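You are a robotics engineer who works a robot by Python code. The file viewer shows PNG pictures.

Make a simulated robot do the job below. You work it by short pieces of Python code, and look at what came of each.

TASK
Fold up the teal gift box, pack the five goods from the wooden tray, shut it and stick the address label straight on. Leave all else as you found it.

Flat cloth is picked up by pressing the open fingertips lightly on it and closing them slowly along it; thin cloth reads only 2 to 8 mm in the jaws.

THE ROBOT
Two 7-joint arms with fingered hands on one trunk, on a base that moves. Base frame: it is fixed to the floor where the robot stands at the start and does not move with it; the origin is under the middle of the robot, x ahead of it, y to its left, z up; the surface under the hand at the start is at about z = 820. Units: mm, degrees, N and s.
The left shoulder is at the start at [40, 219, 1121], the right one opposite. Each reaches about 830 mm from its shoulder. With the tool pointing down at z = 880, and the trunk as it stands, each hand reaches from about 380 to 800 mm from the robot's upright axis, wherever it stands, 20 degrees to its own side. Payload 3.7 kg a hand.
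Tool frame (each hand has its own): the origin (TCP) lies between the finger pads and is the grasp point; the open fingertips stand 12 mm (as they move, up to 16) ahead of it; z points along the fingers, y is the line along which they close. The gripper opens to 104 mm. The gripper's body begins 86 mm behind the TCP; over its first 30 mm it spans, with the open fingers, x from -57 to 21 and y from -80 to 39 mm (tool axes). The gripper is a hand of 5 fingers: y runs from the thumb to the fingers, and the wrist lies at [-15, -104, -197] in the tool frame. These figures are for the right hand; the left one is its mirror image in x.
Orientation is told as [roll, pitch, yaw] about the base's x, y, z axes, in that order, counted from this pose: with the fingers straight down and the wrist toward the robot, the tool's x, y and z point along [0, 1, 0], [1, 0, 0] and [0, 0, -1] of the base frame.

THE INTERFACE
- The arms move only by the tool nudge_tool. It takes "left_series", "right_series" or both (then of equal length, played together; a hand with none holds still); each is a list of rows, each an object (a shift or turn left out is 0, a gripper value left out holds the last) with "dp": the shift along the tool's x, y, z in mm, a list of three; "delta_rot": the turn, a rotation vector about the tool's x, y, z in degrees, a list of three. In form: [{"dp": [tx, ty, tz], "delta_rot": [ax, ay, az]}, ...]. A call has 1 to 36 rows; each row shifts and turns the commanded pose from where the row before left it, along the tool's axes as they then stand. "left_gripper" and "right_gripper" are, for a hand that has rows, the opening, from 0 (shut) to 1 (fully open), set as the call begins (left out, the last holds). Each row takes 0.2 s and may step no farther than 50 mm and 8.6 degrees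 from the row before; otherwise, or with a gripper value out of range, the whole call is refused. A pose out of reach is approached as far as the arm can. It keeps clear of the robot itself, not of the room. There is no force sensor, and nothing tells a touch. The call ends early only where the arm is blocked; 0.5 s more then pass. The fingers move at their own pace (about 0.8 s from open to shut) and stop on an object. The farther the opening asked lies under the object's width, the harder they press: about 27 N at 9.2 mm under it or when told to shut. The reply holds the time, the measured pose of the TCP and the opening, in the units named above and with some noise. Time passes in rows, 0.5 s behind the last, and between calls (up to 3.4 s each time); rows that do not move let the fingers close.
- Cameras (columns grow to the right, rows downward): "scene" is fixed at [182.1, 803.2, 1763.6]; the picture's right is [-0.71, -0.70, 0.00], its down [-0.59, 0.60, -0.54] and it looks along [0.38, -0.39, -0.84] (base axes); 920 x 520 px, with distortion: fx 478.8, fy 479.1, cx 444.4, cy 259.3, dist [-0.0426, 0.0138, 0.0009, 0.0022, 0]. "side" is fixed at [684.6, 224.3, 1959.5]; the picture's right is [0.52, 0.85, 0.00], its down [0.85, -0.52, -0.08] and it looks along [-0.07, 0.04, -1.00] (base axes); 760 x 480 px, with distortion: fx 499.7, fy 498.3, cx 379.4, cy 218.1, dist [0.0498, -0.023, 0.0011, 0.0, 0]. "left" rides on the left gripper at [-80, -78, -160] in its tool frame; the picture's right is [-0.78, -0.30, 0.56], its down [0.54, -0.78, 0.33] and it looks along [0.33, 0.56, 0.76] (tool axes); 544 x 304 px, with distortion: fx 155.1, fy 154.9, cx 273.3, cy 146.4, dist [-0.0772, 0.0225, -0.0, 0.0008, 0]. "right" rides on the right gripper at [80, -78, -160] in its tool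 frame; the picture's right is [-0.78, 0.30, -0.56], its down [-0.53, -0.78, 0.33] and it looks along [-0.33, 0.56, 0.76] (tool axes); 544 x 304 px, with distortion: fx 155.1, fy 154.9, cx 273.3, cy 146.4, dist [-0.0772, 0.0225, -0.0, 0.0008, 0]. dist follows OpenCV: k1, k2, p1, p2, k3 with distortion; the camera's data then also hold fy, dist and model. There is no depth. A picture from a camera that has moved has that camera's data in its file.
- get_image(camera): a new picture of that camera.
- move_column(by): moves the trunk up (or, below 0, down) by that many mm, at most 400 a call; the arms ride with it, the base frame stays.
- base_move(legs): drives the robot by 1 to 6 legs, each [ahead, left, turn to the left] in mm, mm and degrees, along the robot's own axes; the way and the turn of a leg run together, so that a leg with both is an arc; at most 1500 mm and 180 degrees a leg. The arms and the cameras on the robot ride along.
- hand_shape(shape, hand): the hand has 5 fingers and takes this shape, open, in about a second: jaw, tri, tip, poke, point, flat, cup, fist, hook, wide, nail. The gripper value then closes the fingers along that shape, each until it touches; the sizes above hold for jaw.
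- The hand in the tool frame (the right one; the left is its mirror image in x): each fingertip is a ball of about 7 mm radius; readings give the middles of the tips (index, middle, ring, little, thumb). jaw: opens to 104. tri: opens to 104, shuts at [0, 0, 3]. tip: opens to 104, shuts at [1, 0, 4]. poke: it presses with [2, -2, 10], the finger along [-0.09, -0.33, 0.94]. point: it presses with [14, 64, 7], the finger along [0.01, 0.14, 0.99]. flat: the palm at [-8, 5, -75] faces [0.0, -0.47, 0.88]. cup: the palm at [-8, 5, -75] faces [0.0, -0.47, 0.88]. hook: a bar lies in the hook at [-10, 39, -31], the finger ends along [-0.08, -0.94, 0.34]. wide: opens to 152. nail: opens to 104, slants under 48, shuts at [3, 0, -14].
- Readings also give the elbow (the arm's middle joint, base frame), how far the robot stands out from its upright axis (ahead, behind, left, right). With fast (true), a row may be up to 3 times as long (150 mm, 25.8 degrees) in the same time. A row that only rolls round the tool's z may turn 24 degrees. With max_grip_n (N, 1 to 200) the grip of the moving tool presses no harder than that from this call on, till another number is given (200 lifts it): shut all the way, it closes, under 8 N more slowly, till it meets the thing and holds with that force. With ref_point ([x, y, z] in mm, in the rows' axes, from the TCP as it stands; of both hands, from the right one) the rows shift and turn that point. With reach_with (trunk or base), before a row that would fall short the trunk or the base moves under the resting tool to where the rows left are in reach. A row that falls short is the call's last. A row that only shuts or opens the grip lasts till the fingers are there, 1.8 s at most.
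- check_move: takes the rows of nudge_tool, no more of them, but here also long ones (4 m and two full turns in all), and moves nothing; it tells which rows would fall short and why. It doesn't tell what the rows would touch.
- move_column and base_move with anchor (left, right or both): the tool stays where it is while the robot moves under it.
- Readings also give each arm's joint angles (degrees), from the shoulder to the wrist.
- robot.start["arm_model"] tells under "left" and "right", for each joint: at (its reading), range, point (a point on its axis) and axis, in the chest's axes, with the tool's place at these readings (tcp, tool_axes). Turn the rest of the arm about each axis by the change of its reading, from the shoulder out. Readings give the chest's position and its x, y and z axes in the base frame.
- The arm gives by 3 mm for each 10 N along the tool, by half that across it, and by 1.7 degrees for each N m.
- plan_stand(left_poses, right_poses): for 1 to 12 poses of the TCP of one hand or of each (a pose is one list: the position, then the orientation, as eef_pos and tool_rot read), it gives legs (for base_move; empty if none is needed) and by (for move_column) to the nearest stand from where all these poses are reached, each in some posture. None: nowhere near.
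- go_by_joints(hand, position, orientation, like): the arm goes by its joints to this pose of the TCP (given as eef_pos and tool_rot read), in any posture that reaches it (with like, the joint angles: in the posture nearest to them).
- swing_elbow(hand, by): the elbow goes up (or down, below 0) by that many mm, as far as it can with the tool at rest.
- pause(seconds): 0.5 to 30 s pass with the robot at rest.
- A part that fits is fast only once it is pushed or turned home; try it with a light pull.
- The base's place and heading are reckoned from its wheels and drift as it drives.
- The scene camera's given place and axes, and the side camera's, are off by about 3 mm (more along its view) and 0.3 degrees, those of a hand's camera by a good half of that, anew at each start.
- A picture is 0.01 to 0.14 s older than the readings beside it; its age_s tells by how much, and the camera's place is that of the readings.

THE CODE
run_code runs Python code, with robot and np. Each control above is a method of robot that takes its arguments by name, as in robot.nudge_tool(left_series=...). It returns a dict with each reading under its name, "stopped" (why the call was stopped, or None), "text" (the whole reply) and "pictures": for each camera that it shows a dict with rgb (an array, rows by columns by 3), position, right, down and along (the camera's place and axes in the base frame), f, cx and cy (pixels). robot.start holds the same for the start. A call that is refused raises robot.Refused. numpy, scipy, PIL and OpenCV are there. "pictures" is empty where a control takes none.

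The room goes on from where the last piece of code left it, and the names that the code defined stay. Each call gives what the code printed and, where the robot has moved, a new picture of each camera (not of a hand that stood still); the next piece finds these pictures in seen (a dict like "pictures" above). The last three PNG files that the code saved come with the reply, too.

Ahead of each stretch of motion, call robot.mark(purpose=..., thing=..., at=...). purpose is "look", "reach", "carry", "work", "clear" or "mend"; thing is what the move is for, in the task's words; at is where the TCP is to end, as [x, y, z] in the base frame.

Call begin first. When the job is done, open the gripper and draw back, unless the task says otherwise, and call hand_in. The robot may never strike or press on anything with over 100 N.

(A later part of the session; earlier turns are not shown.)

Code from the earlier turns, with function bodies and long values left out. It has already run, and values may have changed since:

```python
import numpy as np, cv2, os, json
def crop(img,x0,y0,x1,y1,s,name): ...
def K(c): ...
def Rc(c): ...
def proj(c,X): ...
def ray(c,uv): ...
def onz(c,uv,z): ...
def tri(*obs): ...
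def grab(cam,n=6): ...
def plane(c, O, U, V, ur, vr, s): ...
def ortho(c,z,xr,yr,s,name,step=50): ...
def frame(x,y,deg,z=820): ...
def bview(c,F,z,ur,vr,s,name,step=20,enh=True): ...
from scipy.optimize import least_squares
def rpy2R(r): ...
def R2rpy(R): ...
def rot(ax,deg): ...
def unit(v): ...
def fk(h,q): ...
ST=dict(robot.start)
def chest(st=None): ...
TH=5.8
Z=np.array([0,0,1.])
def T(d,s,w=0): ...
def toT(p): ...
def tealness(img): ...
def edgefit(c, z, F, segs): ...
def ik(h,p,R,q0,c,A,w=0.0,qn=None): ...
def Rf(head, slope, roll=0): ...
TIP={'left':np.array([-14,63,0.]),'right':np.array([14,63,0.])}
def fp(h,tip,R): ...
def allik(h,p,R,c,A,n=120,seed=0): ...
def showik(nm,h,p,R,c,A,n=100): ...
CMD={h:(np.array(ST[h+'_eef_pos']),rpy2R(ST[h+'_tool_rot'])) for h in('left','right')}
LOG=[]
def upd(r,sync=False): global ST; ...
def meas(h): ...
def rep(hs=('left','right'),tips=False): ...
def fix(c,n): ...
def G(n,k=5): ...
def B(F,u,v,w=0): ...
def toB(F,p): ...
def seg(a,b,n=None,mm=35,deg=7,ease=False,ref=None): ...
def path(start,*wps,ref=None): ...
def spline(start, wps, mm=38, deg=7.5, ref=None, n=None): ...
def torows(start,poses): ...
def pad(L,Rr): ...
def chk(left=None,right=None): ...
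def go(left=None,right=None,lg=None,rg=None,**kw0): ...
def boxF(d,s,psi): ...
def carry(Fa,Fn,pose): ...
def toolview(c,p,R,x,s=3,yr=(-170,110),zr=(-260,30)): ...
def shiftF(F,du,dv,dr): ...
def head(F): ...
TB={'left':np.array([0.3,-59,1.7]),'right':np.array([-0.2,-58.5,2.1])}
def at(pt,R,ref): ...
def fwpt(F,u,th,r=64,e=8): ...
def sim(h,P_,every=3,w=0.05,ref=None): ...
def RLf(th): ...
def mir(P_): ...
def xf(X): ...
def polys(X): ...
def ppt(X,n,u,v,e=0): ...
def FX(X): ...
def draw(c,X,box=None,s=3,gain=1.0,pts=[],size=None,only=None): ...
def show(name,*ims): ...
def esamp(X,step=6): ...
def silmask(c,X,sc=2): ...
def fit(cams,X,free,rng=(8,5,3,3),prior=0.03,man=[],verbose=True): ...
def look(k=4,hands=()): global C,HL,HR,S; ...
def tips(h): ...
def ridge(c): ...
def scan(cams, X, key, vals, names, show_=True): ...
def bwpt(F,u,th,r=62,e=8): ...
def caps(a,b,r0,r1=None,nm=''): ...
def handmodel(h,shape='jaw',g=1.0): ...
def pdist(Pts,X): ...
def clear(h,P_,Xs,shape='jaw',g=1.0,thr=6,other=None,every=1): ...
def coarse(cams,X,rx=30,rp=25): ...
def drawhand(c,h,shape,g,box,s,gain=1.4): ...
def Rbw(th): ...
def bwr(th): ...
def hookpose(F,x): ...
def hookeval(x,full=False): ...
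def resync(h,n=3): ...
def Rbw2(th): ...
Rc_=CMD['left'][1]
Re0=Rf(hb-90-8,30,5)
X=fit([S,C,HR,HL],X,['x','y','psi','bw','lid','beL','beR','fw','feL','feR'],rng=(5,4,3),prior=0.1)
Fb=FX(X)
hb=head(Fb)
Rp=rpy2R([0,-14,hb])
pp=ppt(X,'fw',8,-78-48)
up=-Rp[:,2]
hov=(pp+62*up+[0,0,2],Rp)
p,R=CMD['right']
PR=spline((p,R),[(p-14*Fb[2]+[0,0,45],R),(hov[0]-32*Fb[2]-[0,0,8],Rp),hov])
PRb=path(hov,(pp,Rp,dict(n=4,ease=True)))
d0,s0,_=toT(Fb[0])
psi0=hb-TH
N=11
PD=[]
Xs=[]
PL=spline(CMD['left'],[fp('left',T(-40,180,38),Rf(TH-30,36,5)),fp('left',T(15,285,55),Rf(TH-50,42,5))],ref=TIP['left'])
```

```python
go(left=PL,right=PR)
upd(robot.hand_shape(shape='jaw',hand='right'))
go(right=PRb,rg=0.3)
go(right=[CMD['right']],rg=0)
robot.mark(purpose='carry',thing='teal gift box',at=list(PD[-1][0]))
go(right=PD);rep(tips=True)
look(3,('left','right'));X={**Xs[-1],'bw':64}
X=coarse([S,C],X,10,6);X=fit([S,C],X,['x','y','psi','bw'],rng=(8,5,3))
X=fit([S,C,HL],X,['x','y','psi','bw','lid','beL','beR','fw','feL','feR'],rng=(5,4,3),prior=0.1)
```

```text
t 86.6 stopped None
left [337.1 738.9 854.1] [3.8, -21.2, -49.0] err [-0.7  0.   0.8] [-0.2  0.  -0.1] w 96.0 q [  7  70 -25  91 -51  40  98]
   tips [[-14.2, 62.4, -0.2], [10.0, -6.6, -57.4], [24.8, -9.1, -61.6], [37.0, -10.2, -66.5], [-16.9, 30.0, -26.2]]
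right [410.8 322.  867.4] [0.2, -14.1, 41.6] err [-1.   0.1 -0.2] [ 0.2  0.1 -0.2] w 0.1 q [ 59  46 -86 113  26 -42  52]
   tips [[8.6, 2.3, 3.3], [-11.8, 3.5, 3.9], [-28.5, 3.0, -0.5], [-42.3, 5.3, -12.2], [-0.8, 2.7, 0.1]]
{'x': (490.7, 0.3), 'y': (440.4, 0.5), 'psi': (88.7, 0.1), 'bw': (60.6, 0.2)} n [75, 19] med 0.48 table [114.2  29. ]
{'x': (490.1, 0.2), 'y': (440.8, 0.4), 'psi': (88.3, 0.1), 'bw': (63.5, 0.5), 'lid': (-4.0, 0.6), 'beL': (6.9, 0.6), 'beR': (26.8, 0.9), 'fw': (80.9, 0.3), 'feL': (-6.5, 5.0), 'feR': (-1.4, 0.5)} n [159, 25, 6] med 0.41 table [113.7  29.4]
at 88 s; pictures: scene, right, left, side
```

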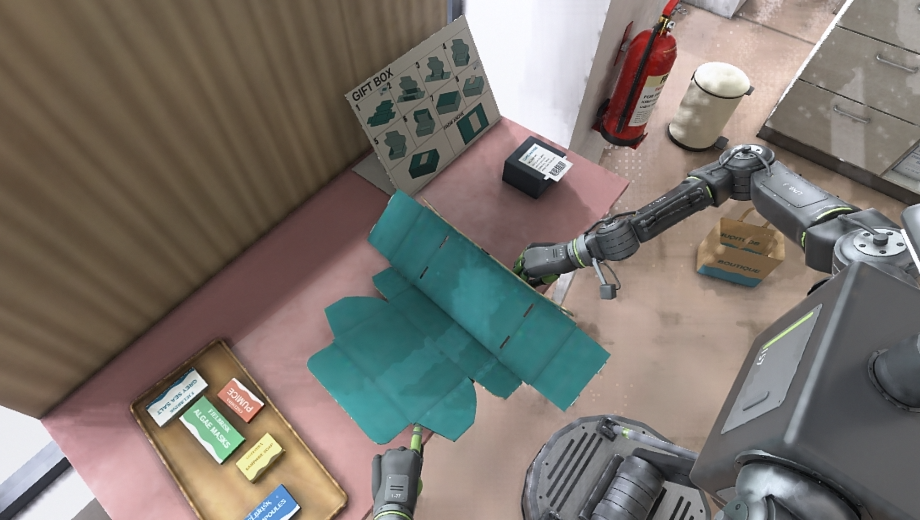

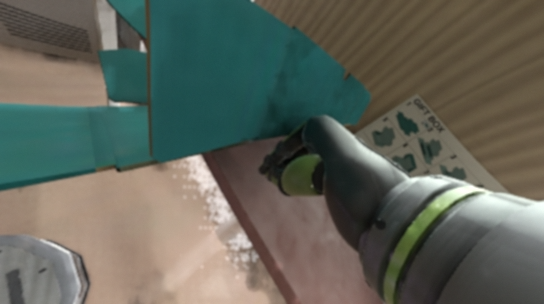

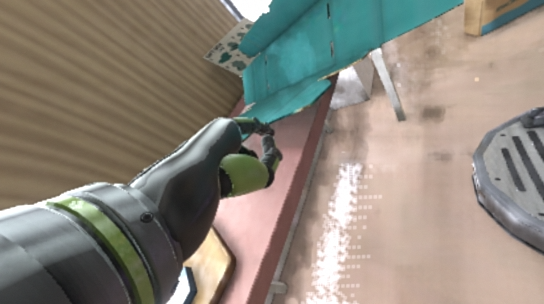

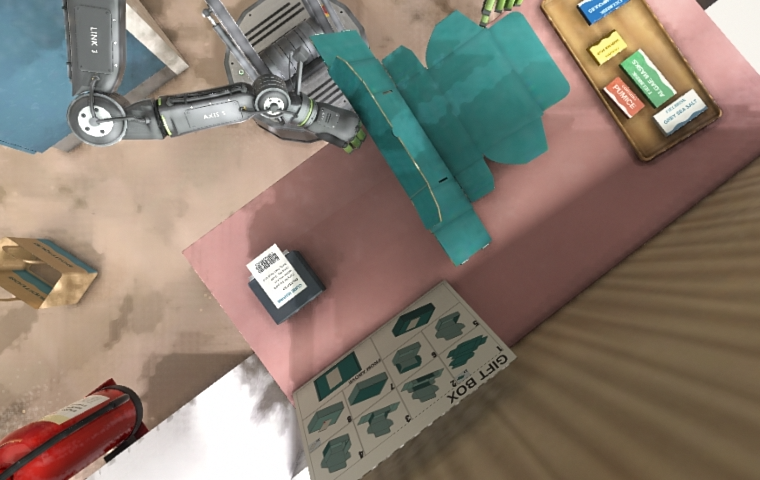

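```python
_xf0=xf
def xf(X):
    out=_xf0(X)
    if X.get('tip',0):
        R,t=out['fl'];h=R@np.array([0,78.,0])+t;Ri=rot(R[:,0],-X['tip'])
        out={n:(Ri@Rn,h+Ri@(tn-h)) for n,(Rn,tn) in out.items()}
    if X.get('onback',0):
        R,t=out['fl'];h=R@np.array([0,78.,0])+t;Ri=rot(R[:,0],-X['bw'])
        out={n:(Ri@Rn,h+Ri@(tn-h)) for n,(Rn,tn) in out.items()}
    return out
X=dict(x=483.2,y=380.2,psi=88.55,bw=62,fw=76,feL=-6,feR=-6,onback=1)
X=coarse([S,C],X,10,4)
X=fit([S,C],X,['x','y','psi','bw'],rng=(12,8,5,3))
X=fit([S,C,HL,HR],X,['x','y','psi','bw','fw','feL','feR','owL','owR'],rng=(5,4,3),prior=0.1)
show('a.png',draw(S,X,size=480),draw(C,X,size=480))
for l in LOG[-6:]:print(l['t'],l['right_eef_pos'],l['right_width'],l['right_fingertips'][0],l['right_fingertips'][4])
```

```text
{'x': (486.4, 0.2), 'y': (368.5, 0.2), 'psi': (89.8, 0.1), 'bw': (57.1, 0.2)} n [46, 184] med 0.25 table [102.6 -42.1]
{'x': (486.9, 0.2), 'y': (368.6, 0.2), 'psi': (89.8, 0.1), 'bw': (56.9, 0.2), 'fw': (66.0, 1.5), 'feL': (-9.6, 4.2), 'feR': (1.8, 0.8), 'owL': (0.1, 0.4), 'owR': (-1.9, 0.3)} n [46, 193, 9, 3] med 0.25 table [103.2 -42. ]
76.6 [443.3, 221.8, 815.1] 96.1 [14.0, 62.2, -0.3] [18.0, 31.9, -27.2]
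79.8 [489.7, 275.5, 930.5] 96.1 [14.0, 62.2, -0.3] [18.0, 31.9, -27.2]
80.7 [489.0, 275.6, 930.5] 97.9 [6.2, 57.8, 3.0] [0.5, -56.1, 3.8]
82.2 [488.5, 290.6, 868.6] 33.7 [6.0, 21.8, 4.2] [0.8, -20.2, 2.3]
83.9 [488.7, 290.9, 868.5] 0.1 [5.7, 5.0, 5.0] [-0.2, -3.3, 2.8]
86.6 [410.8, 322.0, 867.4] 0.1 [8.6, 2.3, 3.3] [-0.8, 2.7, 0.1]
at 88 s; pictures: a.png
```

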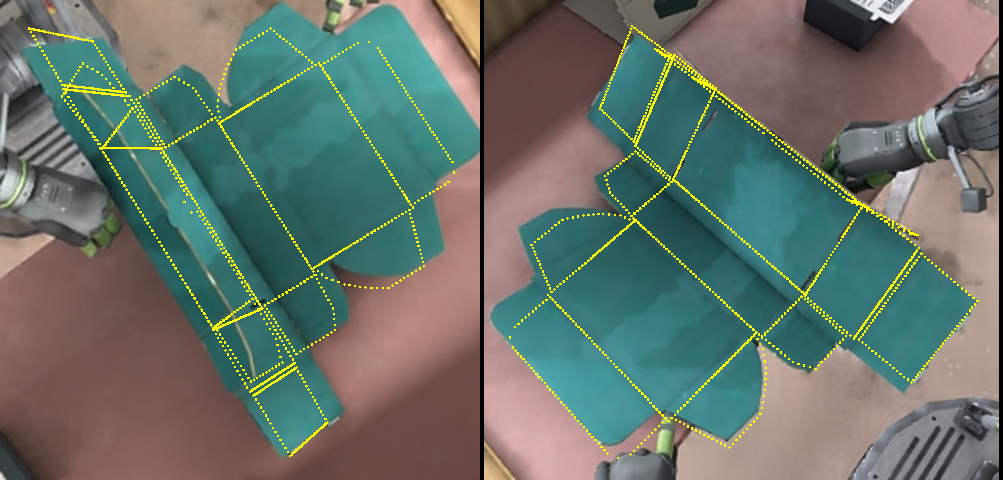

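```python
def fitman(X,free,man):
    X=dict(X)
    for k in free:X.setdefault(k,0.)
    X0=np.array([X[k] for k in free])
    def res(x):
        Y={**X,**dict(zip(free,x))};return np.concatenate([proj(c,ppt(Y,pn,u,v))-px for c,pn,u,v,px in man]+[0.003*(x-X0)])
    s=least_squares(res,X0);X.update(zip(free,s.x));print({k:round(float(X[k]),1) for k in free},np.round(s.fun[:2*len(man)],1));return X
man=[(S,'sfR',186.5,285,(524,163)),(S,'sfL',-186.5,285,(459,11)),(C,'sfL',-186.5,285,(453,441)),(C,'sfR',186.5,285,(326,305)),(C,'iwL',-292.5,72.5,(565,410)),(C,'iwL',-292.5,-72.5,(610,354)),(S,'iwR',292.5,72.5,(493,243)),(S,'iwR',292.5,-72.5,(459,265)),(S,'iwL',-292.5,-72.5,(314,36))]
X=fitman(X,['x','y','psi','bw'],man)
X=fit([S,C],X,['x','y','psi','bw'],rng=(5,3,3))
X['fw']=scan([S,HR,HL],X,'fw',np.arange(50,110,1.),['fw','feL','feR'])
X=fit([S,C,HL,HR],X,['x','y','psi','bw','fw','feL','feR','lid','tip'],rng=(5,4,3),prior=0.1)
show('a.png',draw(S,X,size=480),draw(C,X,size=480))
```

```text
{'x': 490.1, 'y': 374.0, 'psi': 89.2, 'bw': 50.3} [14.7 -3.4 -5.3 14.2 -2.6  4.8  3.2 13.3 -0.3 -3.7 -1.4 -1.  -9.6  4.
 -2.9  3.9 -1.2 -6.6]
{'x': (486.9, 0.2), 'y': (374.0, 0.2), 'psi': (89.9, 0.0), 'bw': (53.1, 0.1)} n [49, 273] med 0.26 table [103.8 -36.7]
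fw 51.0 per cam [np.float64(51.0), np.float64(100.0), np.float64(87.0)]
{'x': (487.4, 0.1), 'y': (385.2, 0.1), 'psi': (90.3, 0.0), 'bw': (59.7, 0.3), 'fw': (74.6, 0.1), 'feL': (-3.9, 0.6), 'feR': (-2.7, 0.5), 'lid': (-0.2, 0.4), 'tip': (-16.5, 0.3)} n [141, 340, 8, 37] med 0.32 table [105.4 -25.5]
at 88 s; pictures: a.png
```

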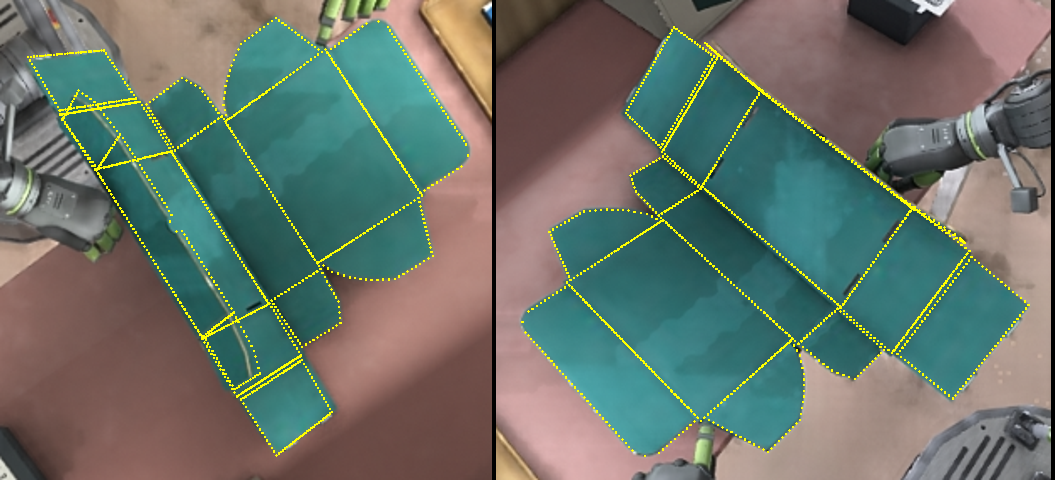

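```python
X=fit([S,C],X,['x','y','psi','bw','tip'],rng=(3,3));X['fw']=scan([S],X,'fw',np.arange(60,95,1.),['fw','feL','feR'])
Fb=FX(X);hb=head(Fb);tilt=X['bw']+X['tip'];print('tilt',tilt)
clear('right',[meas('right')],X,g=0,thr=25);clear('left',[meas('left')],X,'point',thr=15)
Xu={k:v for k,v in X.items() if k not in('onback','tip')}
def wallpinch(Y,u=8,r=46):
    R,t=xf(Y)['fw'];z=R@np.array([0,1,0.]);y=R@np.array([0,0,1.]);return (ppt(Y,'fw',u,-78-r),np.c_[np.cross(y,z),y,z])
pp,Rp=wallpinch(X);print(toB(Fb,pp),R2rpy(Rp));up=-Rp[:,2]
p,R=CMD['right']
PR=spline((p,R),[(p-45*Fb[2]+[0,0,45],rpy2R([0,-10,55])),(B(Fb,-25,-85,185),rpy2R([0,6,75])),(pp+62*up-14*Rp[:,1],rot(Fb[1],6)@Rp),(pp+48*up,Rp)])
PR+=path(PR[-1],(pp,Rp,dict(n=3,ease=True)))
clear('right',PR,X,g=.5,thr=10)
PRl=[wallpinch({**Xu,'tip':tilt*(1-a)}) for a in (lambda t:0.5*t+0.5*t*t*(3-2*t))(np.linspace(0,1,10)[1:])]
r=chk(right=PR+PRl)
```

```text
{'x': (487.4, 0.1), 'y': (386.4, 0.1), 'psi': (90.2, 0.0), 'bw': (59.8, 0.1), 'tip': (-17.3, 0.1)} n [197, 376] med 0.27 table [105.4 -24.4]
fw 71.0 per cam [np.float64(71.0)]
tilt 42.50779101270041
r 0 index-fl -6; index-fw -6
l 0 index-lid 4; fist-tf 0; index-sfL 0
[  8.         -18.65273915 148.5899799 ] [ 0.         23.50779101 90.21621927]
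r 6 middletip-fw 3
every row is in reach
right fingertips at the last pose, as now bent (base frame): [[488.0, 298.0, 862.0], [508.0, 298.0, 862.0], [524.0, 297.0, 866.0], [539.0, 296.0, 878.0], [497.0, 297.0, 866.0]]
at 90 s; pictures: scene, side
```

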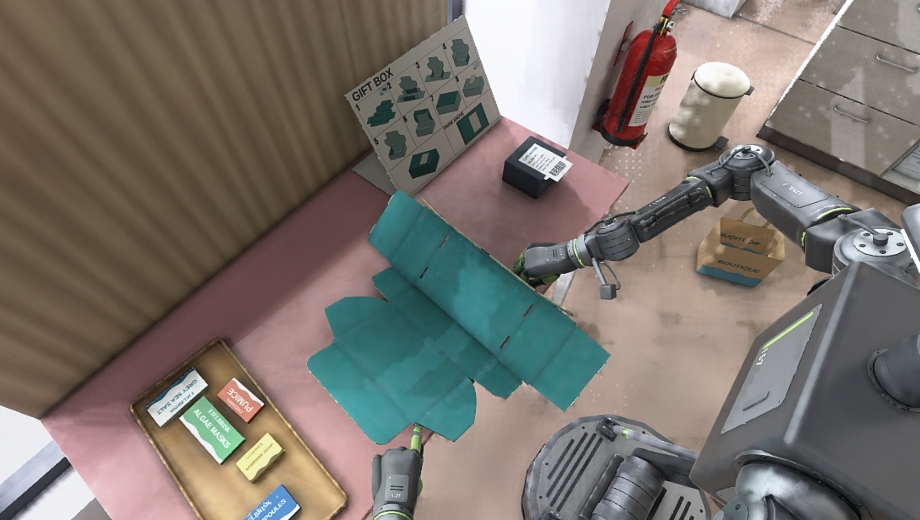

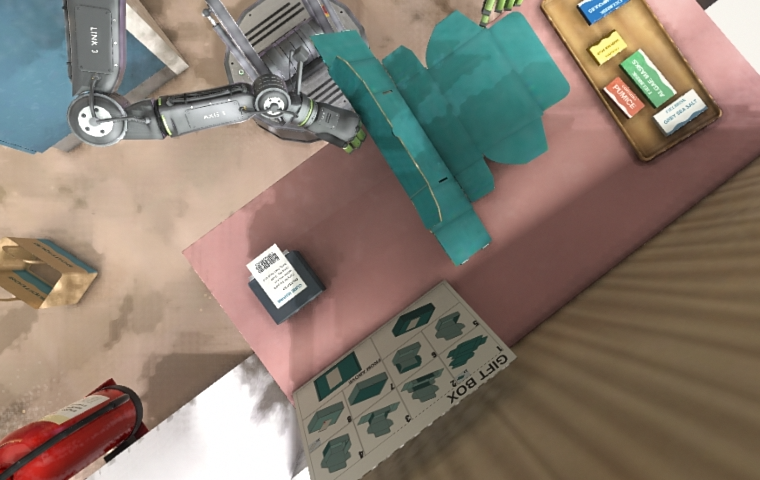

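```python
PR=spline((p,R),[(p-45*Fb[2]+[0,0,40],rpy2R([0,-10,52])),(B(Fb,-25,-88,190),rpy2R([0,6,75])),(pp+72*up-14*Rp[:,1],rot(Fb[1],6)@Rp),(pp+58*up,Rp)])
clear('right',PR,X,g=.5,thr=8)
robot.mark(purpose='mend',thing='teal gift box, tipped on its back',at=list(pp))
go(right=PR,rg=0.5);rep(['right'])
look(3,('left','right'));X=fit([S,C],X,['x','y','psi','bw','tip'],rng=(10,6,4,3));X['fw']=scan([S,HR],X,'fw',np.arange(60,95,1.),['fw','feL','feR'])
```

```text
t 92.9 stopped None
right [ 495.9  390.7 1022.4] [0.4, 23.6, 90.5] err [ 0.5 -0.2  0.6] [-0.1  0.4  0.1] w 51.4 q [ 96   4 -95  48 107 -81 -42]
{'x': (487.3, 0.1), 'y': (387.1, 0.1), 'psi': (90.2, 0.0), 'bw': (57.5, 0.1), 'tip': (-17.5, 0.1)} n [269, 205] med 0.22 table [105.4 -23.6]
fw 77.0 per cam [np.float64(77.0), np.float64(77.0)]
at 93 s; pictures: scene, right, side
```

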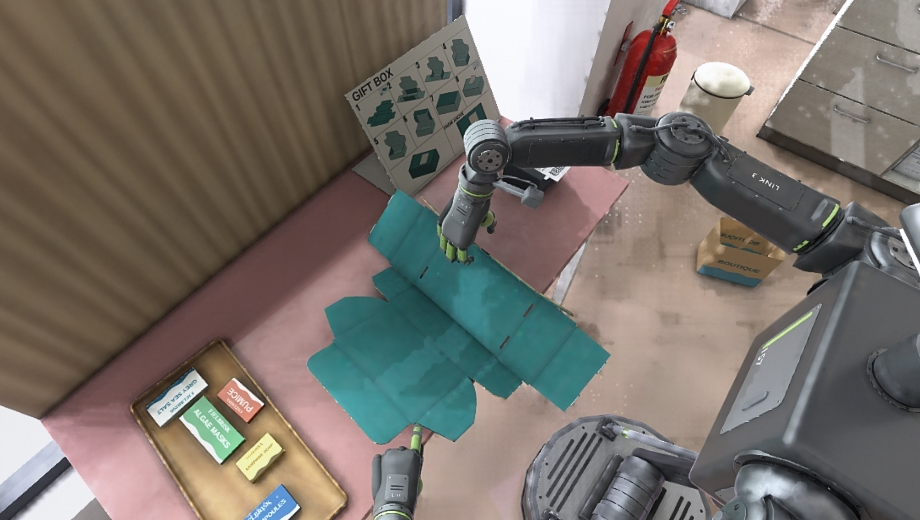

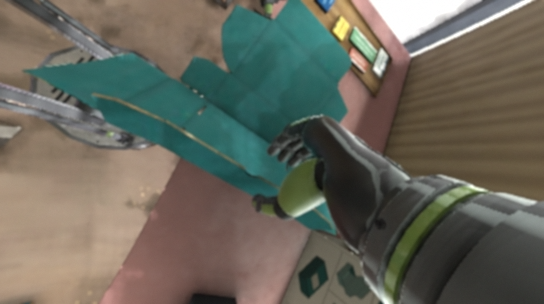

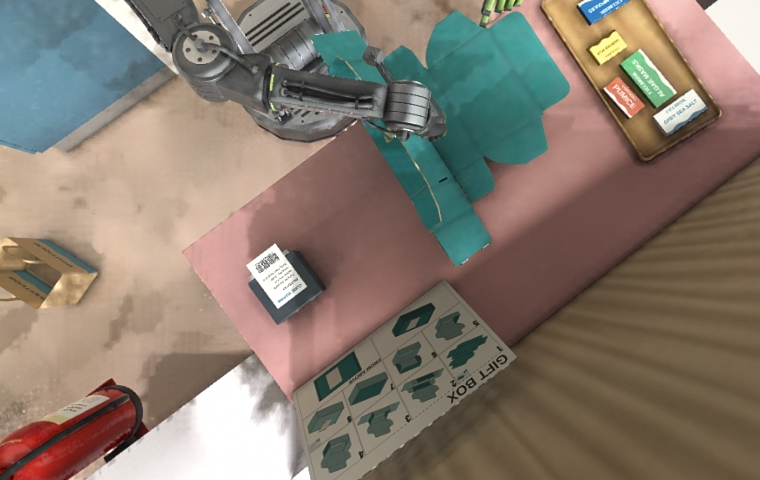

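```python
Fb=FX(X);hb=head(Fb);tilt=X['bw']+X['tip'];X['fw']=76
Xu={k:v for k,v in X.items() if k not in('onback','tip')}
pp,Rp=wallpinch(X)
PR=path(CMD['right'],(pp,Rp,dict(n=4,ease=True)))
go(right=PR,rg=0.3);go(right=[CMD['right']],rg=0);rep(['right'],True)
tp=ST['right_fingertips'];gap=tp[0][1]-tp[4][1];print('gap',gap)
if gap>11:
    PRl=[wallpinch({**Xu,'tip':tilt*(1-a)}) for a in (lambda t:0.5*t+0.5*t*t*(3-2*t))(np.linspace(0,1,11)[1:])]
    go(right=PRl);rep(['right'],True)
    look(3,('left','right'));X={**Xu,'bw':61,'tu':0,'z':0}
    X=fit([S,C],X,['x','y','psi','bw'],rng=(10,6,4,3));X=fit([S,C],X,['x','y','psi','bw','tu','z','lid'],rng=(4,3))
```

```text
t 96.7 stopped None
right [495.5 367.3 964.3] [0.0, 25.9, 90.4] err [0.1 1.6 1.7] [0.1 0.  0.2] w 0.1 q [ 92   7 -98  52 104 -76 -42]
   tips [[6.2, 2.1, 3.6], [-11.1, 3.0, 2.6], [-26.7, 1.7, -0.3], [-43.5, 1.9, -12.2], [0.5, -10.2, 3.3]]
gap 12.299999999999999
t 99.2 stopped None
right [495.3 297.8 868.3] [0.0, -14.1, 90.4] err [-0.3 -0.2  2.7] [0.1 0.  0.2] w 0.1 q [ 66  32 -78  60 124 -58 -78]
   tips [[6.2, 2.9, 4.3], [-11.4, 3.1, 2.4], [-26.7, 1.7, -0.3], [-42.9, 1.4, -11.3], [-0.8, -9.7, 2.8]]
{'x': (491.0, 0.1), 'y': (385.8, 0.1), 'psi': (86.8, 0.0), 'bw': (50.0, 0.1)} n [247, 197] med 0.36 table [109.  -25.4]
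{'x': (491.1, 0.1), 'y': (385.3, 0.1), 'psi': (86.9, 0.0), 'bw': (50.2, 0.2), 'tu': (-0.3, 0.1), 'z': (-0.9, 0.2), 'lid': (-1.2, 0.2)} n [248, 252] med 0.34 table [109.  -25.9]
at 99 s; pictures: scene, right, side
```

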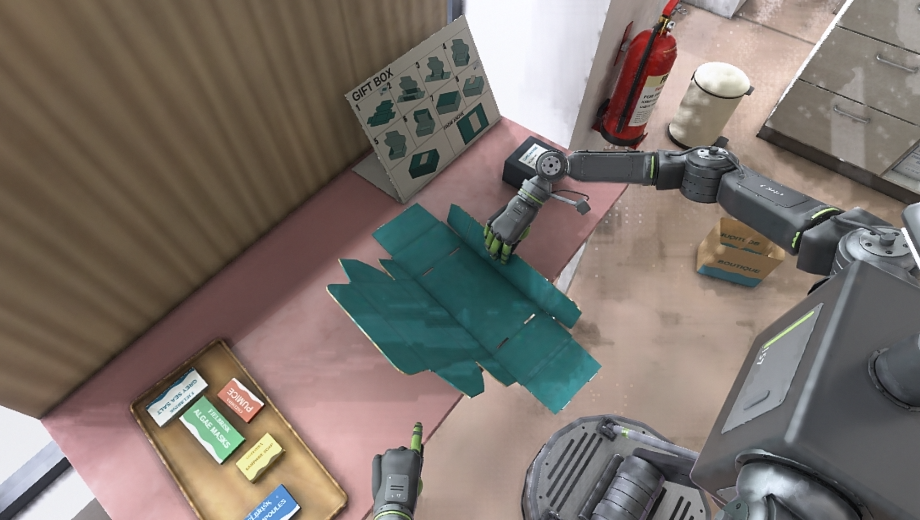

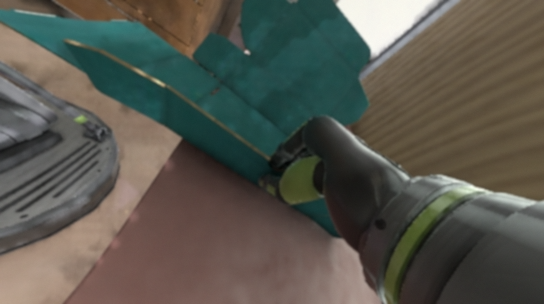

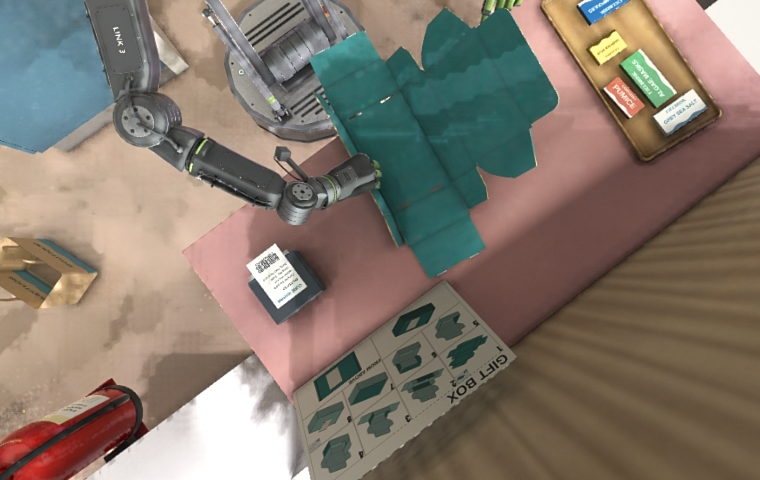

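```python
X.update(tu=0,z=0,lid=-1)
for i in range(6):
    r1=robot.get_image(camera='scene');c=fix(r1['pictures']['scene'],'scene');s=G('side',1)
    Y=fit([s,c],X,['bw'],rng=(6,4,3),verbose=False);print(round(Y['bw'],1),end=' ')
X=fit([s,c],X,['x','y','psi','bw','lid','fw'],rng=(4,3))
```

```text
49.6 49.6 49.6 49.6 49.6 49.6 {'x': (491.1, 0.1), 'y': (385.6, 0.2), 'psi': (86.9, 0.0), 'bw': (50.1, 0.2), 'lid': (-1.4, 0.3), 'fw': (75.7, 0.2)} n [248, 260] med 0.38 table [109.  -25.5]
at 99 s; pictures: none, as the robot has not moved
```

```python
Fb=FX(X);hb=head(Fb)
d0,s0,_=toT(Fb[0]);psi0=hb-TH;p,R=CMD['right'];p=p+[0,0,1.5];R=rot(Z,hb-R2rpy(R)[2])@R
N=13;PD=[];Xs=[]
for i in range(1,N+1):
    t=i/N;b=0.3*t+0.7*t*t*(3-2*t);a=1-(1-b)**3
    Fn=boxF(d0+(88-d0)*a,s0+(-15-s0)*b,psi0+(47-psi0)*b);q=carry(Fb,Fn,(p,R));PD.append((q[0],rot(Z,(3.5-9*min(1,t*2.5)))@q[1]));Xs.append({**X,'x':Fn[0][0],'y':Fn[0][1],'psi':head(Fn)})
clear('left',[CMD['left']]*N,Xs,'point',thr=12)
print([round(toT(B(FX(Y),297,73))[0]) for Y in Xs])
robot.mark(purpose='carry',thing='teal gift box',at=list(PD[-1][0]))
go(right=PD);rep(tips=True)
look(3,('left','right'));X=dict(Xs[-1])
X=coarse([S,C],X,10,6);X=fit([S,C],X,['x','y','psi','bw'],rng=(8,5,3))
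X=fit([S,C,HL],X,['x','y','psi','bw','lid','beL','beR','fw','feL','feR'],rng=(4,3),prior=0.1)
```

```text
[412, 410, 406, 402, 397, 392, 387, 381, 375, 368, 363, 358, 355]
t 102.4 stopped None
left [337.8 739.2 854.5] [3.8, -21.2, -48.7] err [-0.   0.3  1.2] [-0.2  0.   0.2] w 0.0 q [  7  70 -26  91 -51  40  98]
   tips [[-13.8, 62.4, -0.1], [10.0, -6.6, -57.4], [24.8, -9.1, -61.6], [37.0, -10.2, -66.5], [-16.9, 30.0, -26.2]]
right [424.6 318.5 866.5] [-0.1, -14.2, 47.5] err [ 0.9 -0.3 -0.6] [ 0.1 -0.2  0.2] w 0.1 q [ 62  47 -88 108  35 -34  41]
   tips [[6.9, 1.8, 3.6], [-11.2, 2.9, 3.7], [-26.7, 1.7, -0.3], [-42.9, 1.4, -11.3], [-0.8, -9.7, 2.8]]
{'x': (478.4, 0.1), 'y': (389.0, 0.1), 'psi': (45.2, 0.0), 'bw': (50.6, 0.0)} n [284, 265] med 0.34 table [ 96.8 -20.9]
{'x': (478.8, 0.1), 'y': (389.7, 0.1), 'psi': (45.2, 0.0), 'bw': (50.9, 0.2), 'lid': (-1.5, 0.2), 'beL': (2.3, 0.2), 'beR': (-1.0, 0.4), 'fw': (75.3, 0.2), 'feL': (-6.4, 0.3), 'feR': (-6.3, 0.3)} n [286, 273, 144] med 0.25 table [ 97.2 -20.2]
at 102 s; pictures: scene, right, side
```

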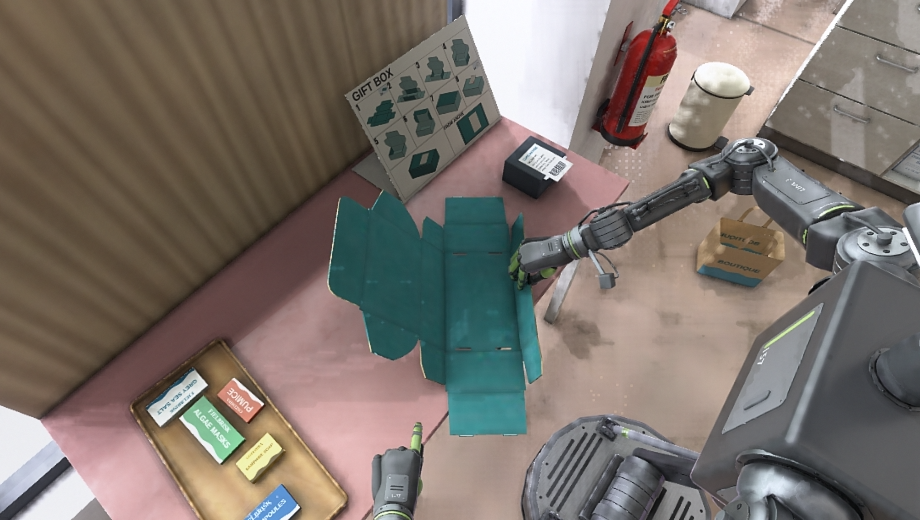

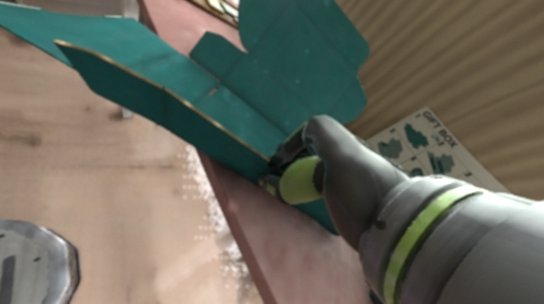

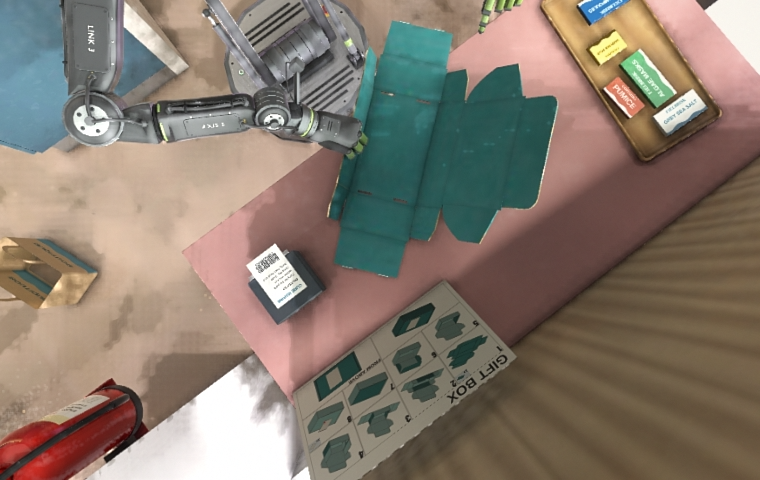

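```python
Fb=FX(X);hb=head(Fb)
Xw={**X,'bw':55}
mid=ppt(Xw,'bw',-24,78+69,8)   # middle fingertip centre
ep=np.degrees(np.arcsin((toB(Fb,mid)[2]-9)/118));Rb=rpy2R([0,-ep,hb]);pb=mid-Rb@np.array([-10.4,59.3,4.1]);print(ep,toB(Fb,pb+Rb@TB['right']))
p,R=CMD['right']
PR=[(p,R)]+spline((p,R),[(p-R[:,2]*50,R),(B(Fb,-8,-45,128),rpy2R([0,-20,hb])),(pb+[0,0,62]-10*Fb[2],Rb),(pb+[0,0,16]-2*Fb[2],Rb)])
PRb=path(PR[-1],(pb-[0,0,6],Rb,dict(n=4)))
clear('right',PR,X,g=[.3]*4+[.6]+[1]*9,thr=7);clear('right',[(pb,Rb)],Xw,g=1,thr=12)
def Rl(a): return Rf(hb-90-14-6*a,2+12*a,5+12*a)
folds=np.linspace(-4,60,9)
Xs=[{**Xw,'lid':f} for f in folds]
PL2=[fp('left',ppt(Y,'sfL',-133,260,-8),Rl(i/8)) for i,Y in enumerate(Xs)]
pre=fp('left',ppt(X,'sfL',-135,260,-12),Rl(0))
PL=spline(CMD['left'],[fp('left',ppt(X,'sfL',-195,250,-45),Rf(hb-90-12,15,5)),pre],ref=TIP['left'],mm=30)
clear('left',PL,X,'point',thr=8);clear('left',PL2,Xs,'point',thr=-0.5)
clear('right',[(pb,Rb)]*3,Xs[-3:],g=1,thr=5)
r=chk(left=PL+PL2,right=PR+PRb)
```

```text
26.749177039449837 [-34.2          4.92970543  10.87598794]
r 0 thumbtip-fl 2; middletip-bw -0; middletip-lid 8; thumbtip-table 4
l 7 index-sfL 3
l 0 index-sfL -1
r 0 thumbtip-fl 2; middletip-bw -0; thumbtip-table 4
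r 1 thumbtip-fl 2; middletip-bw -0; thumbtip-table 4
r 2 thumbtip-fl 2; middletip-bw -0; middle-lid 4; thumbtip-table 4
left hand would fall short: row 6, 7 (row 6: the arm is stretched; short by 28.0 mm and 7.0 degrees; another posture of the arm reaches the last pose; with reach_with the robot looks for a place from which the rows are in reach)
left fingertips at the last pose, as now bent (base frame): [[447.0, 548.0, 983.0], [441.0, 641.0, 976.0], [452.0, 650.0, 982.0], [460.0, 658.0, 988.0], [431.0, 586.0, 975.0]]
right fingertips at the last pose, as now bent (base frame): [[492.0, 462.0, 851.0], [505.0, 450.0, 852.0], [514.0, 436.0, 855.0], [521.0, 421.0, 865.0], [489.0, 449.0, 847.0]]
at 102 s; pictures: scene, side
```

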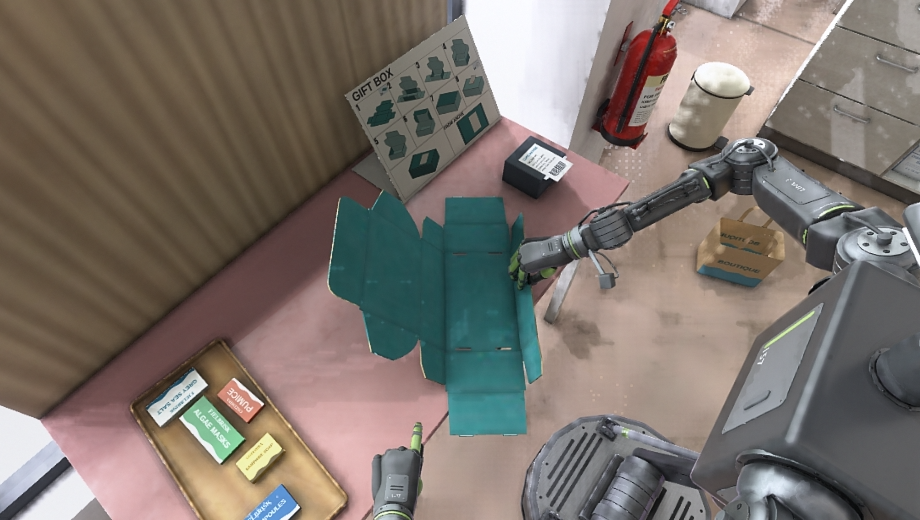

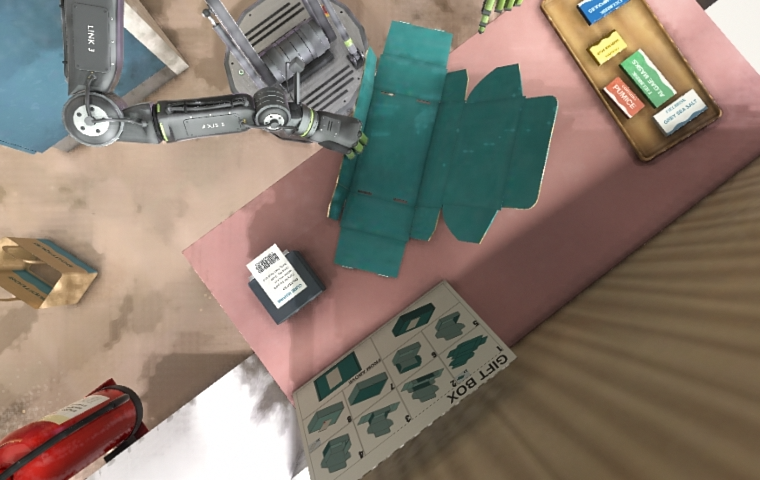

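```python
def wdist(h,pose):
    p,R=pose;c,A=chest();sh=c+A@np.array([38.3,219 if h=='left' else -219,0.7]);return np.linalg.norm(p+R@np.array([15 if h=='left' else -15,-104,-197])-sh)
print(wdist('left',pre),wdist('left',CMD['left']))
def mincl(h,pose,Y,shape,g=1,skip=('indextip',)):
    A,nm=handmodel(h,shape,g);p,R=pose;D=pdist(p+A[:,:3]@R.T,Y);k=~np.isin(nm,skip);return min((d-A[:,3])[k].min() for d in D.values())
Ap,npt=handmodel('left','point');
for vf in(245,260):
  for hd_ in(-4,-9,-14):
    for sl in(0,12):
      for ro in(-10,20,45):
        q=fp('left',ppt(X,'sfL',-137,vf,-8),Rf(hb-90+hd_,sl,ro));d=wdist('left',q);m=mincl('left',q,X,'point')
        if d<592 and m>-4:print(vf,hd_,sl,ro,round(d),round(m,1))
```

```text
638.4497659597984 458.4409572054408
245 -4 0 -10 589 -2.8
260 -4 0 -10 590 -2.8
at 102 s; pictures: none, as the robot has not moved
```

```python
robot.mark(purpose='reach',thing='lid of the teal gift box',at=list(pre[0]))
r=upd(robot.base_move(legs=[[45,45,0]],anchor='both'));rep();print(ST['robot x, y, heading'],ST['chest position'])
look(4,('left','right'))
Y=fit([S,C],X,['x','y','psi','bw','fw'],rng=(5,3))
Y2=fit([HL],Y,['x','y'],rng=(5,3));Y3=fit([HR],Y,['x','y'],rng=(5,3))
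print(wdist('left',pre))
```

```text
t 104.6 stopped None
left [337.4 737.5 854.5] [3.8, -21.1, -48.7] err [-0.4 -1.4  1.2] [-0.2  0.1  0.2] w 0.0 q [ -4  76 -24 106 -48  27  98]
right [423.7 318.  869.1] [-0.1, -14.2, 47.5] err [-0.  -0.8  2. ] [ 0.1 -0.2  0.2] w 0.1 q [ 58  58 -87 118  31 -32  41]
[-33.5, 397.4, 6.0] [-31.3, 397.1, 1205.8]
{'x': (480.0, 0.1), 'y': (386.9, 0.1), 'psi': (43.5, 0.0), 'bw': (51.5, 0.1), 'fw': (76.1, 0.1)} n [273, 266] med 0.24 table [ 98.1 -23.1]
{'x': (479.5, 0.3), 'y': (386.2, 0.2)} n [134] med 0.24 table [ 97.6 -23.8]
{'x': (479.8, 0.2), 'y': (388.3, 0.2)} n [197] med 0.25 table [ 98.1 -21.7]
586.9429437702754
at 105 s; pictures: scene, side
```

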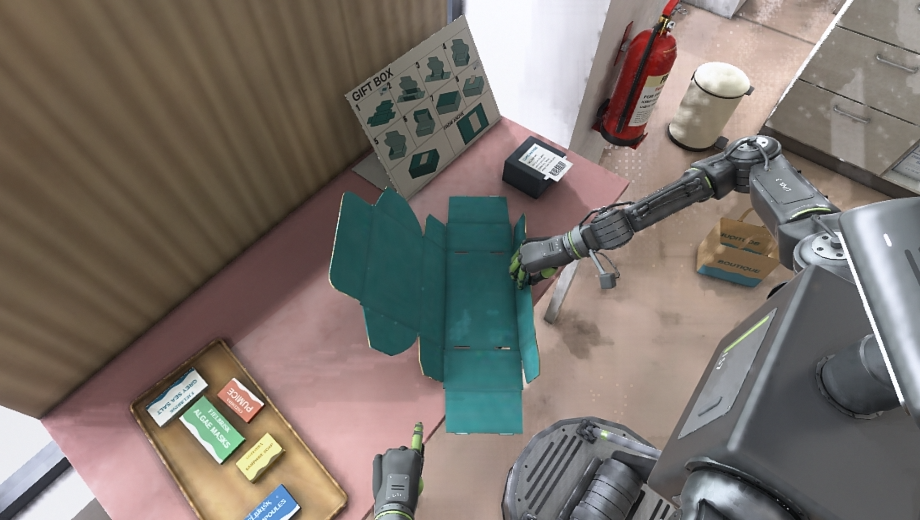

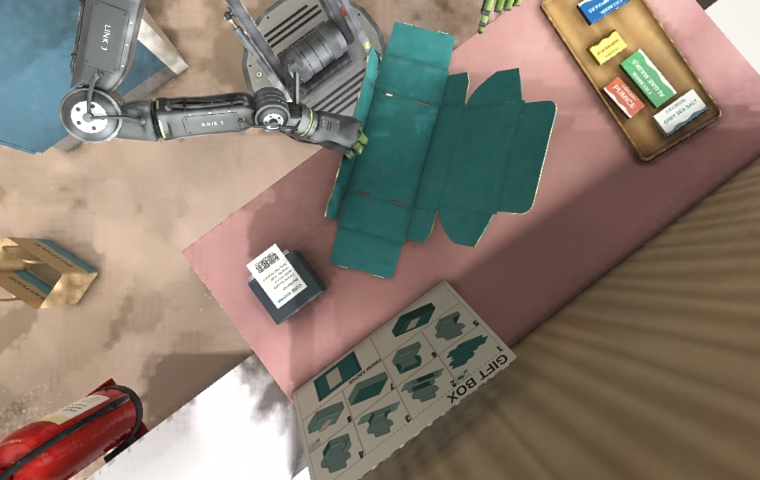

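```python
X=Y;Fb=FX(X);hb=head(Fb)
Xw={**X,'bw':55}
mid=ppt(Xw,'bw',-24,78+69,8)
ep=np.degrees(np.arcsin((toB(Fb,mid)[2]-9)/118));Rb=rpy2R([0,-ep,hb]);pb=mid-Rb@np.array([-10.4,59.3,4.1])
p,R=CMD['right']
PR=[(p,R)]+spline((p,R),[(p-R[:,2]*50,R),(B(Fb,-8,-45,128),rpy2R([0,-20,hb])),(pb+[0,0,62]-10*Fb[2],Rb),(pb+[0,0,16]-2*Fb[2],Rb)])
PRb=path(PR[-1],(pb-[0,0,7],Rb,dict(n=4)))
def Rl(a): return Rf(hb-90-9-11*a,0+14*a,-5+22*a)
Xs=[{**Xw,'lid':f} for f in folds]
PL2=[fp('left',ppt(Y,'sfL',-133,260,-8),Rl(i/8)) for i,Y in enumerate(Xs)]
pre=fp('left',ppt(X,'sfL',-135,260,-14),Rl(0))
PL=spline(CMD['left'],[fp('left',ppt(X,'sfL',-195,250,-45),Rf(hb-90-8,12,0)),pre],ref=TIP['left'],mm=30)
print(max(wdist('left',q) for q in PL+PL2),len(PL),len(PR));clear('left',PL,X,'point',thr=4)
r=chk(left=PL+PL2,right=PR+PRb)
if 'short' not in r['text']:
    go(left=PL)
    robot.mark(purpose='reach',thing='floor of the teal gift box',at=list(pb))
    go(right=PR[:4],rg=0.3);go(right=PR[4:]+PRb,rg=1.0);rep(tips=True)
    look(2);X=fit([S,C],X,['x','y','psi','bw'],rng=(8,5,3))
```

```text
578.2038253431379 8 9
every row is in reach
left fingertips at the last pose, as now bent (base frame): [[453.0, 544.0, 984.0], [449.0, 637.0, 977.0], [460.0, 647.0, 983.0], [469.0, 655.0, 988.0], [437.0, 584.0, 976.0]]
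right fingertips at the last pose, as now bent (base frame): [[496.0, 458.0, 851.0], [507.0, 446.0, 851.0], [517.0, 432.0, 854.0], [523.0, 416.0, 864.0], [491.0, 446.0, 847.0]]
t 112.1 stopped None
left [524.7 654.4 898.2] [-10.6, -62.8, -46.1] err [-1.6  0.5  2.7] [ 0.1 -0.2 -0.1] w 0.0 q [ 33  29 -23  48 -35  69  75]
   tips [[-13.8, 62.4, -0.1], [10.0, -6.6, -57.4], [24.8, -9.1, -61.6], [37.0, -10.2, -66.5], [-16.9, 30.0, -26.2]]
right [497.  452.5 859.6] [-0.3, -26.3, 43.7] err [-0.   1.9  7.5] [-0.5  0.1  0. ] w 101.1 q [ 50  33 -78  98   9 -32  54]
   tips [[5.6, 53.9, 4.1], [-10.9, 58.2, 4.4], [-26.9, 59.3, 0.1], [-42.3, 57.5, -18.5], [-0.6, -60.8, 1.2]]
{'x': (480.0, 0.1), 'y': (385.9, 0.1), 'psi': (43.1, 0.0), 'bw': (51.5, 0.0)} n [274, 252] med 0.27 table [ 98.  -24.1]
at 112 s; pictures: scene, right, left, side
```

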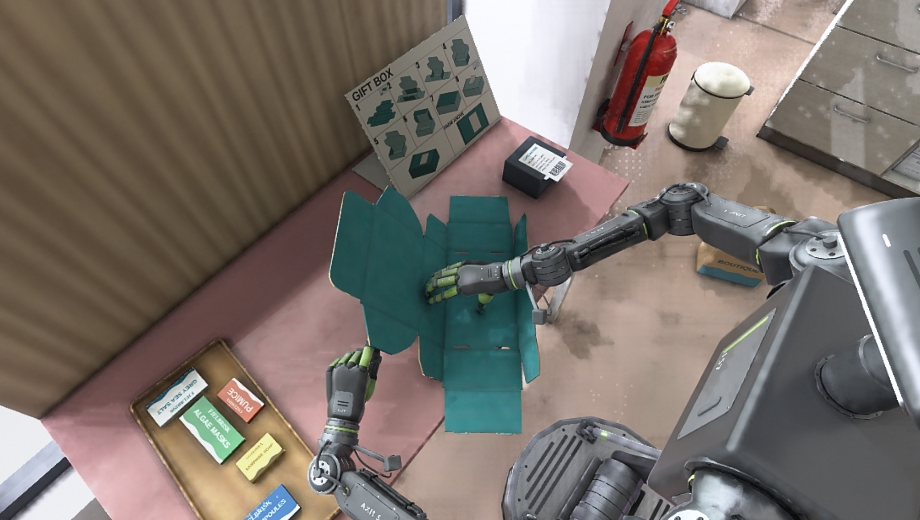

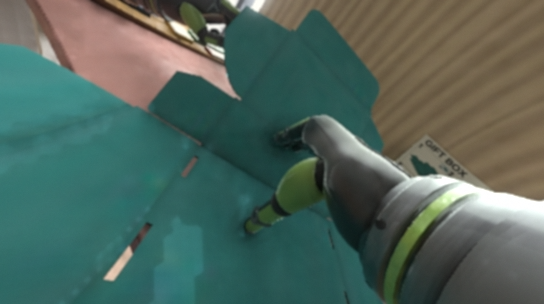

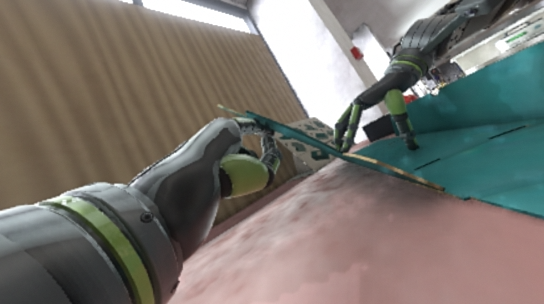

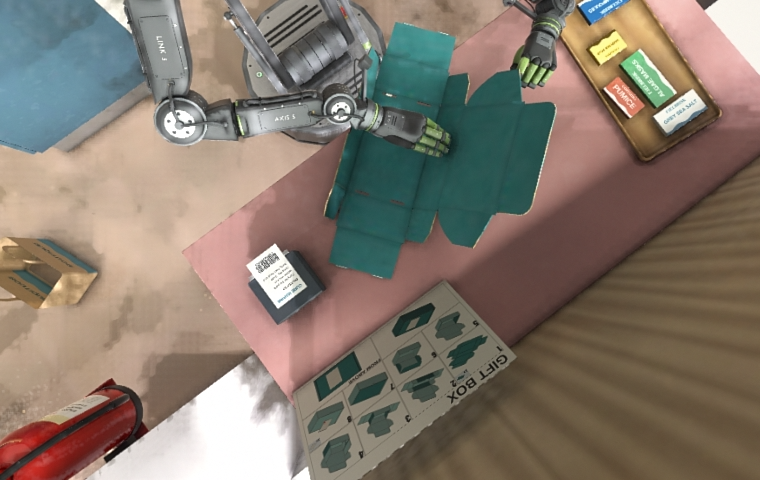

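```python
robot.mark(purpose='work',thing='lid of the teal gift box',at=list(PL2[-1][0]))
go(left=PL2[:7]);rep(tips=True)
look(2,('left',));Y={**X,'bw':58,'lid':32,'sfL':8}
Y=fit([S,C],Y,['x','y','psi'],rng=(6,4));Y=fit([S,C,HL],Y,['x','y','psi','bw','lid','sfL'],rng=(10,7,5,3))
show('a.png',draw(C,Y,size=400),draw(HL,Y,box=[150,0,544,240],s=1.7))
```

```text
t 113.9 stopped None
left [479.6 608.1 944.6] [17.6, -51.5, -79.5] err [ 0.5 -0.7  2.7] [-0.5  0.3  0.2] w 96.1 q [ 29  39 -27  76 -45  60  80]
   tips [[-13.8, 62.4, -0.1], [10.0, -6.6, -57.4], [24.8, -9.1, -61.6], [37.0, -10.2, -66.5], [-16.9, 30.0, -26.2]]
right [496.6 451.6 859.6] [-0.3, -27.8, 43.9] err [-0.4  1.   7.5] [ 0.5 -0.9  0.2] w 98.5 q [ 48  33 -77  98   6 -31  55]
   tips [[5.6, 53.9, 4.1], [-9.7, 57.8, 4.0], [-26.9, 59.3, 0.1], [-42.3, 57.5, -18.5], [-0.5, -55.8, 2.5]]
{'x': (481.9, 0.2), 'y': (382.9, 0.2), 'psi': (43.6, 0.1)} n [111, 203] med 0.75 table [ 99.6 -27.3]
{'x': (490.0, 0.1), 'y': (391.3, 0.1), 'psi': (46.4, 0.0), 'bw': (60.6, 0.1), 'lid': (35.5, 0.1), 'sfL': (-16.9, 0.5)} n [401, 265, 65] med 0.26 table [108.5 -19.8]
at 114 s; pictures: scene, left, side, a.png
```

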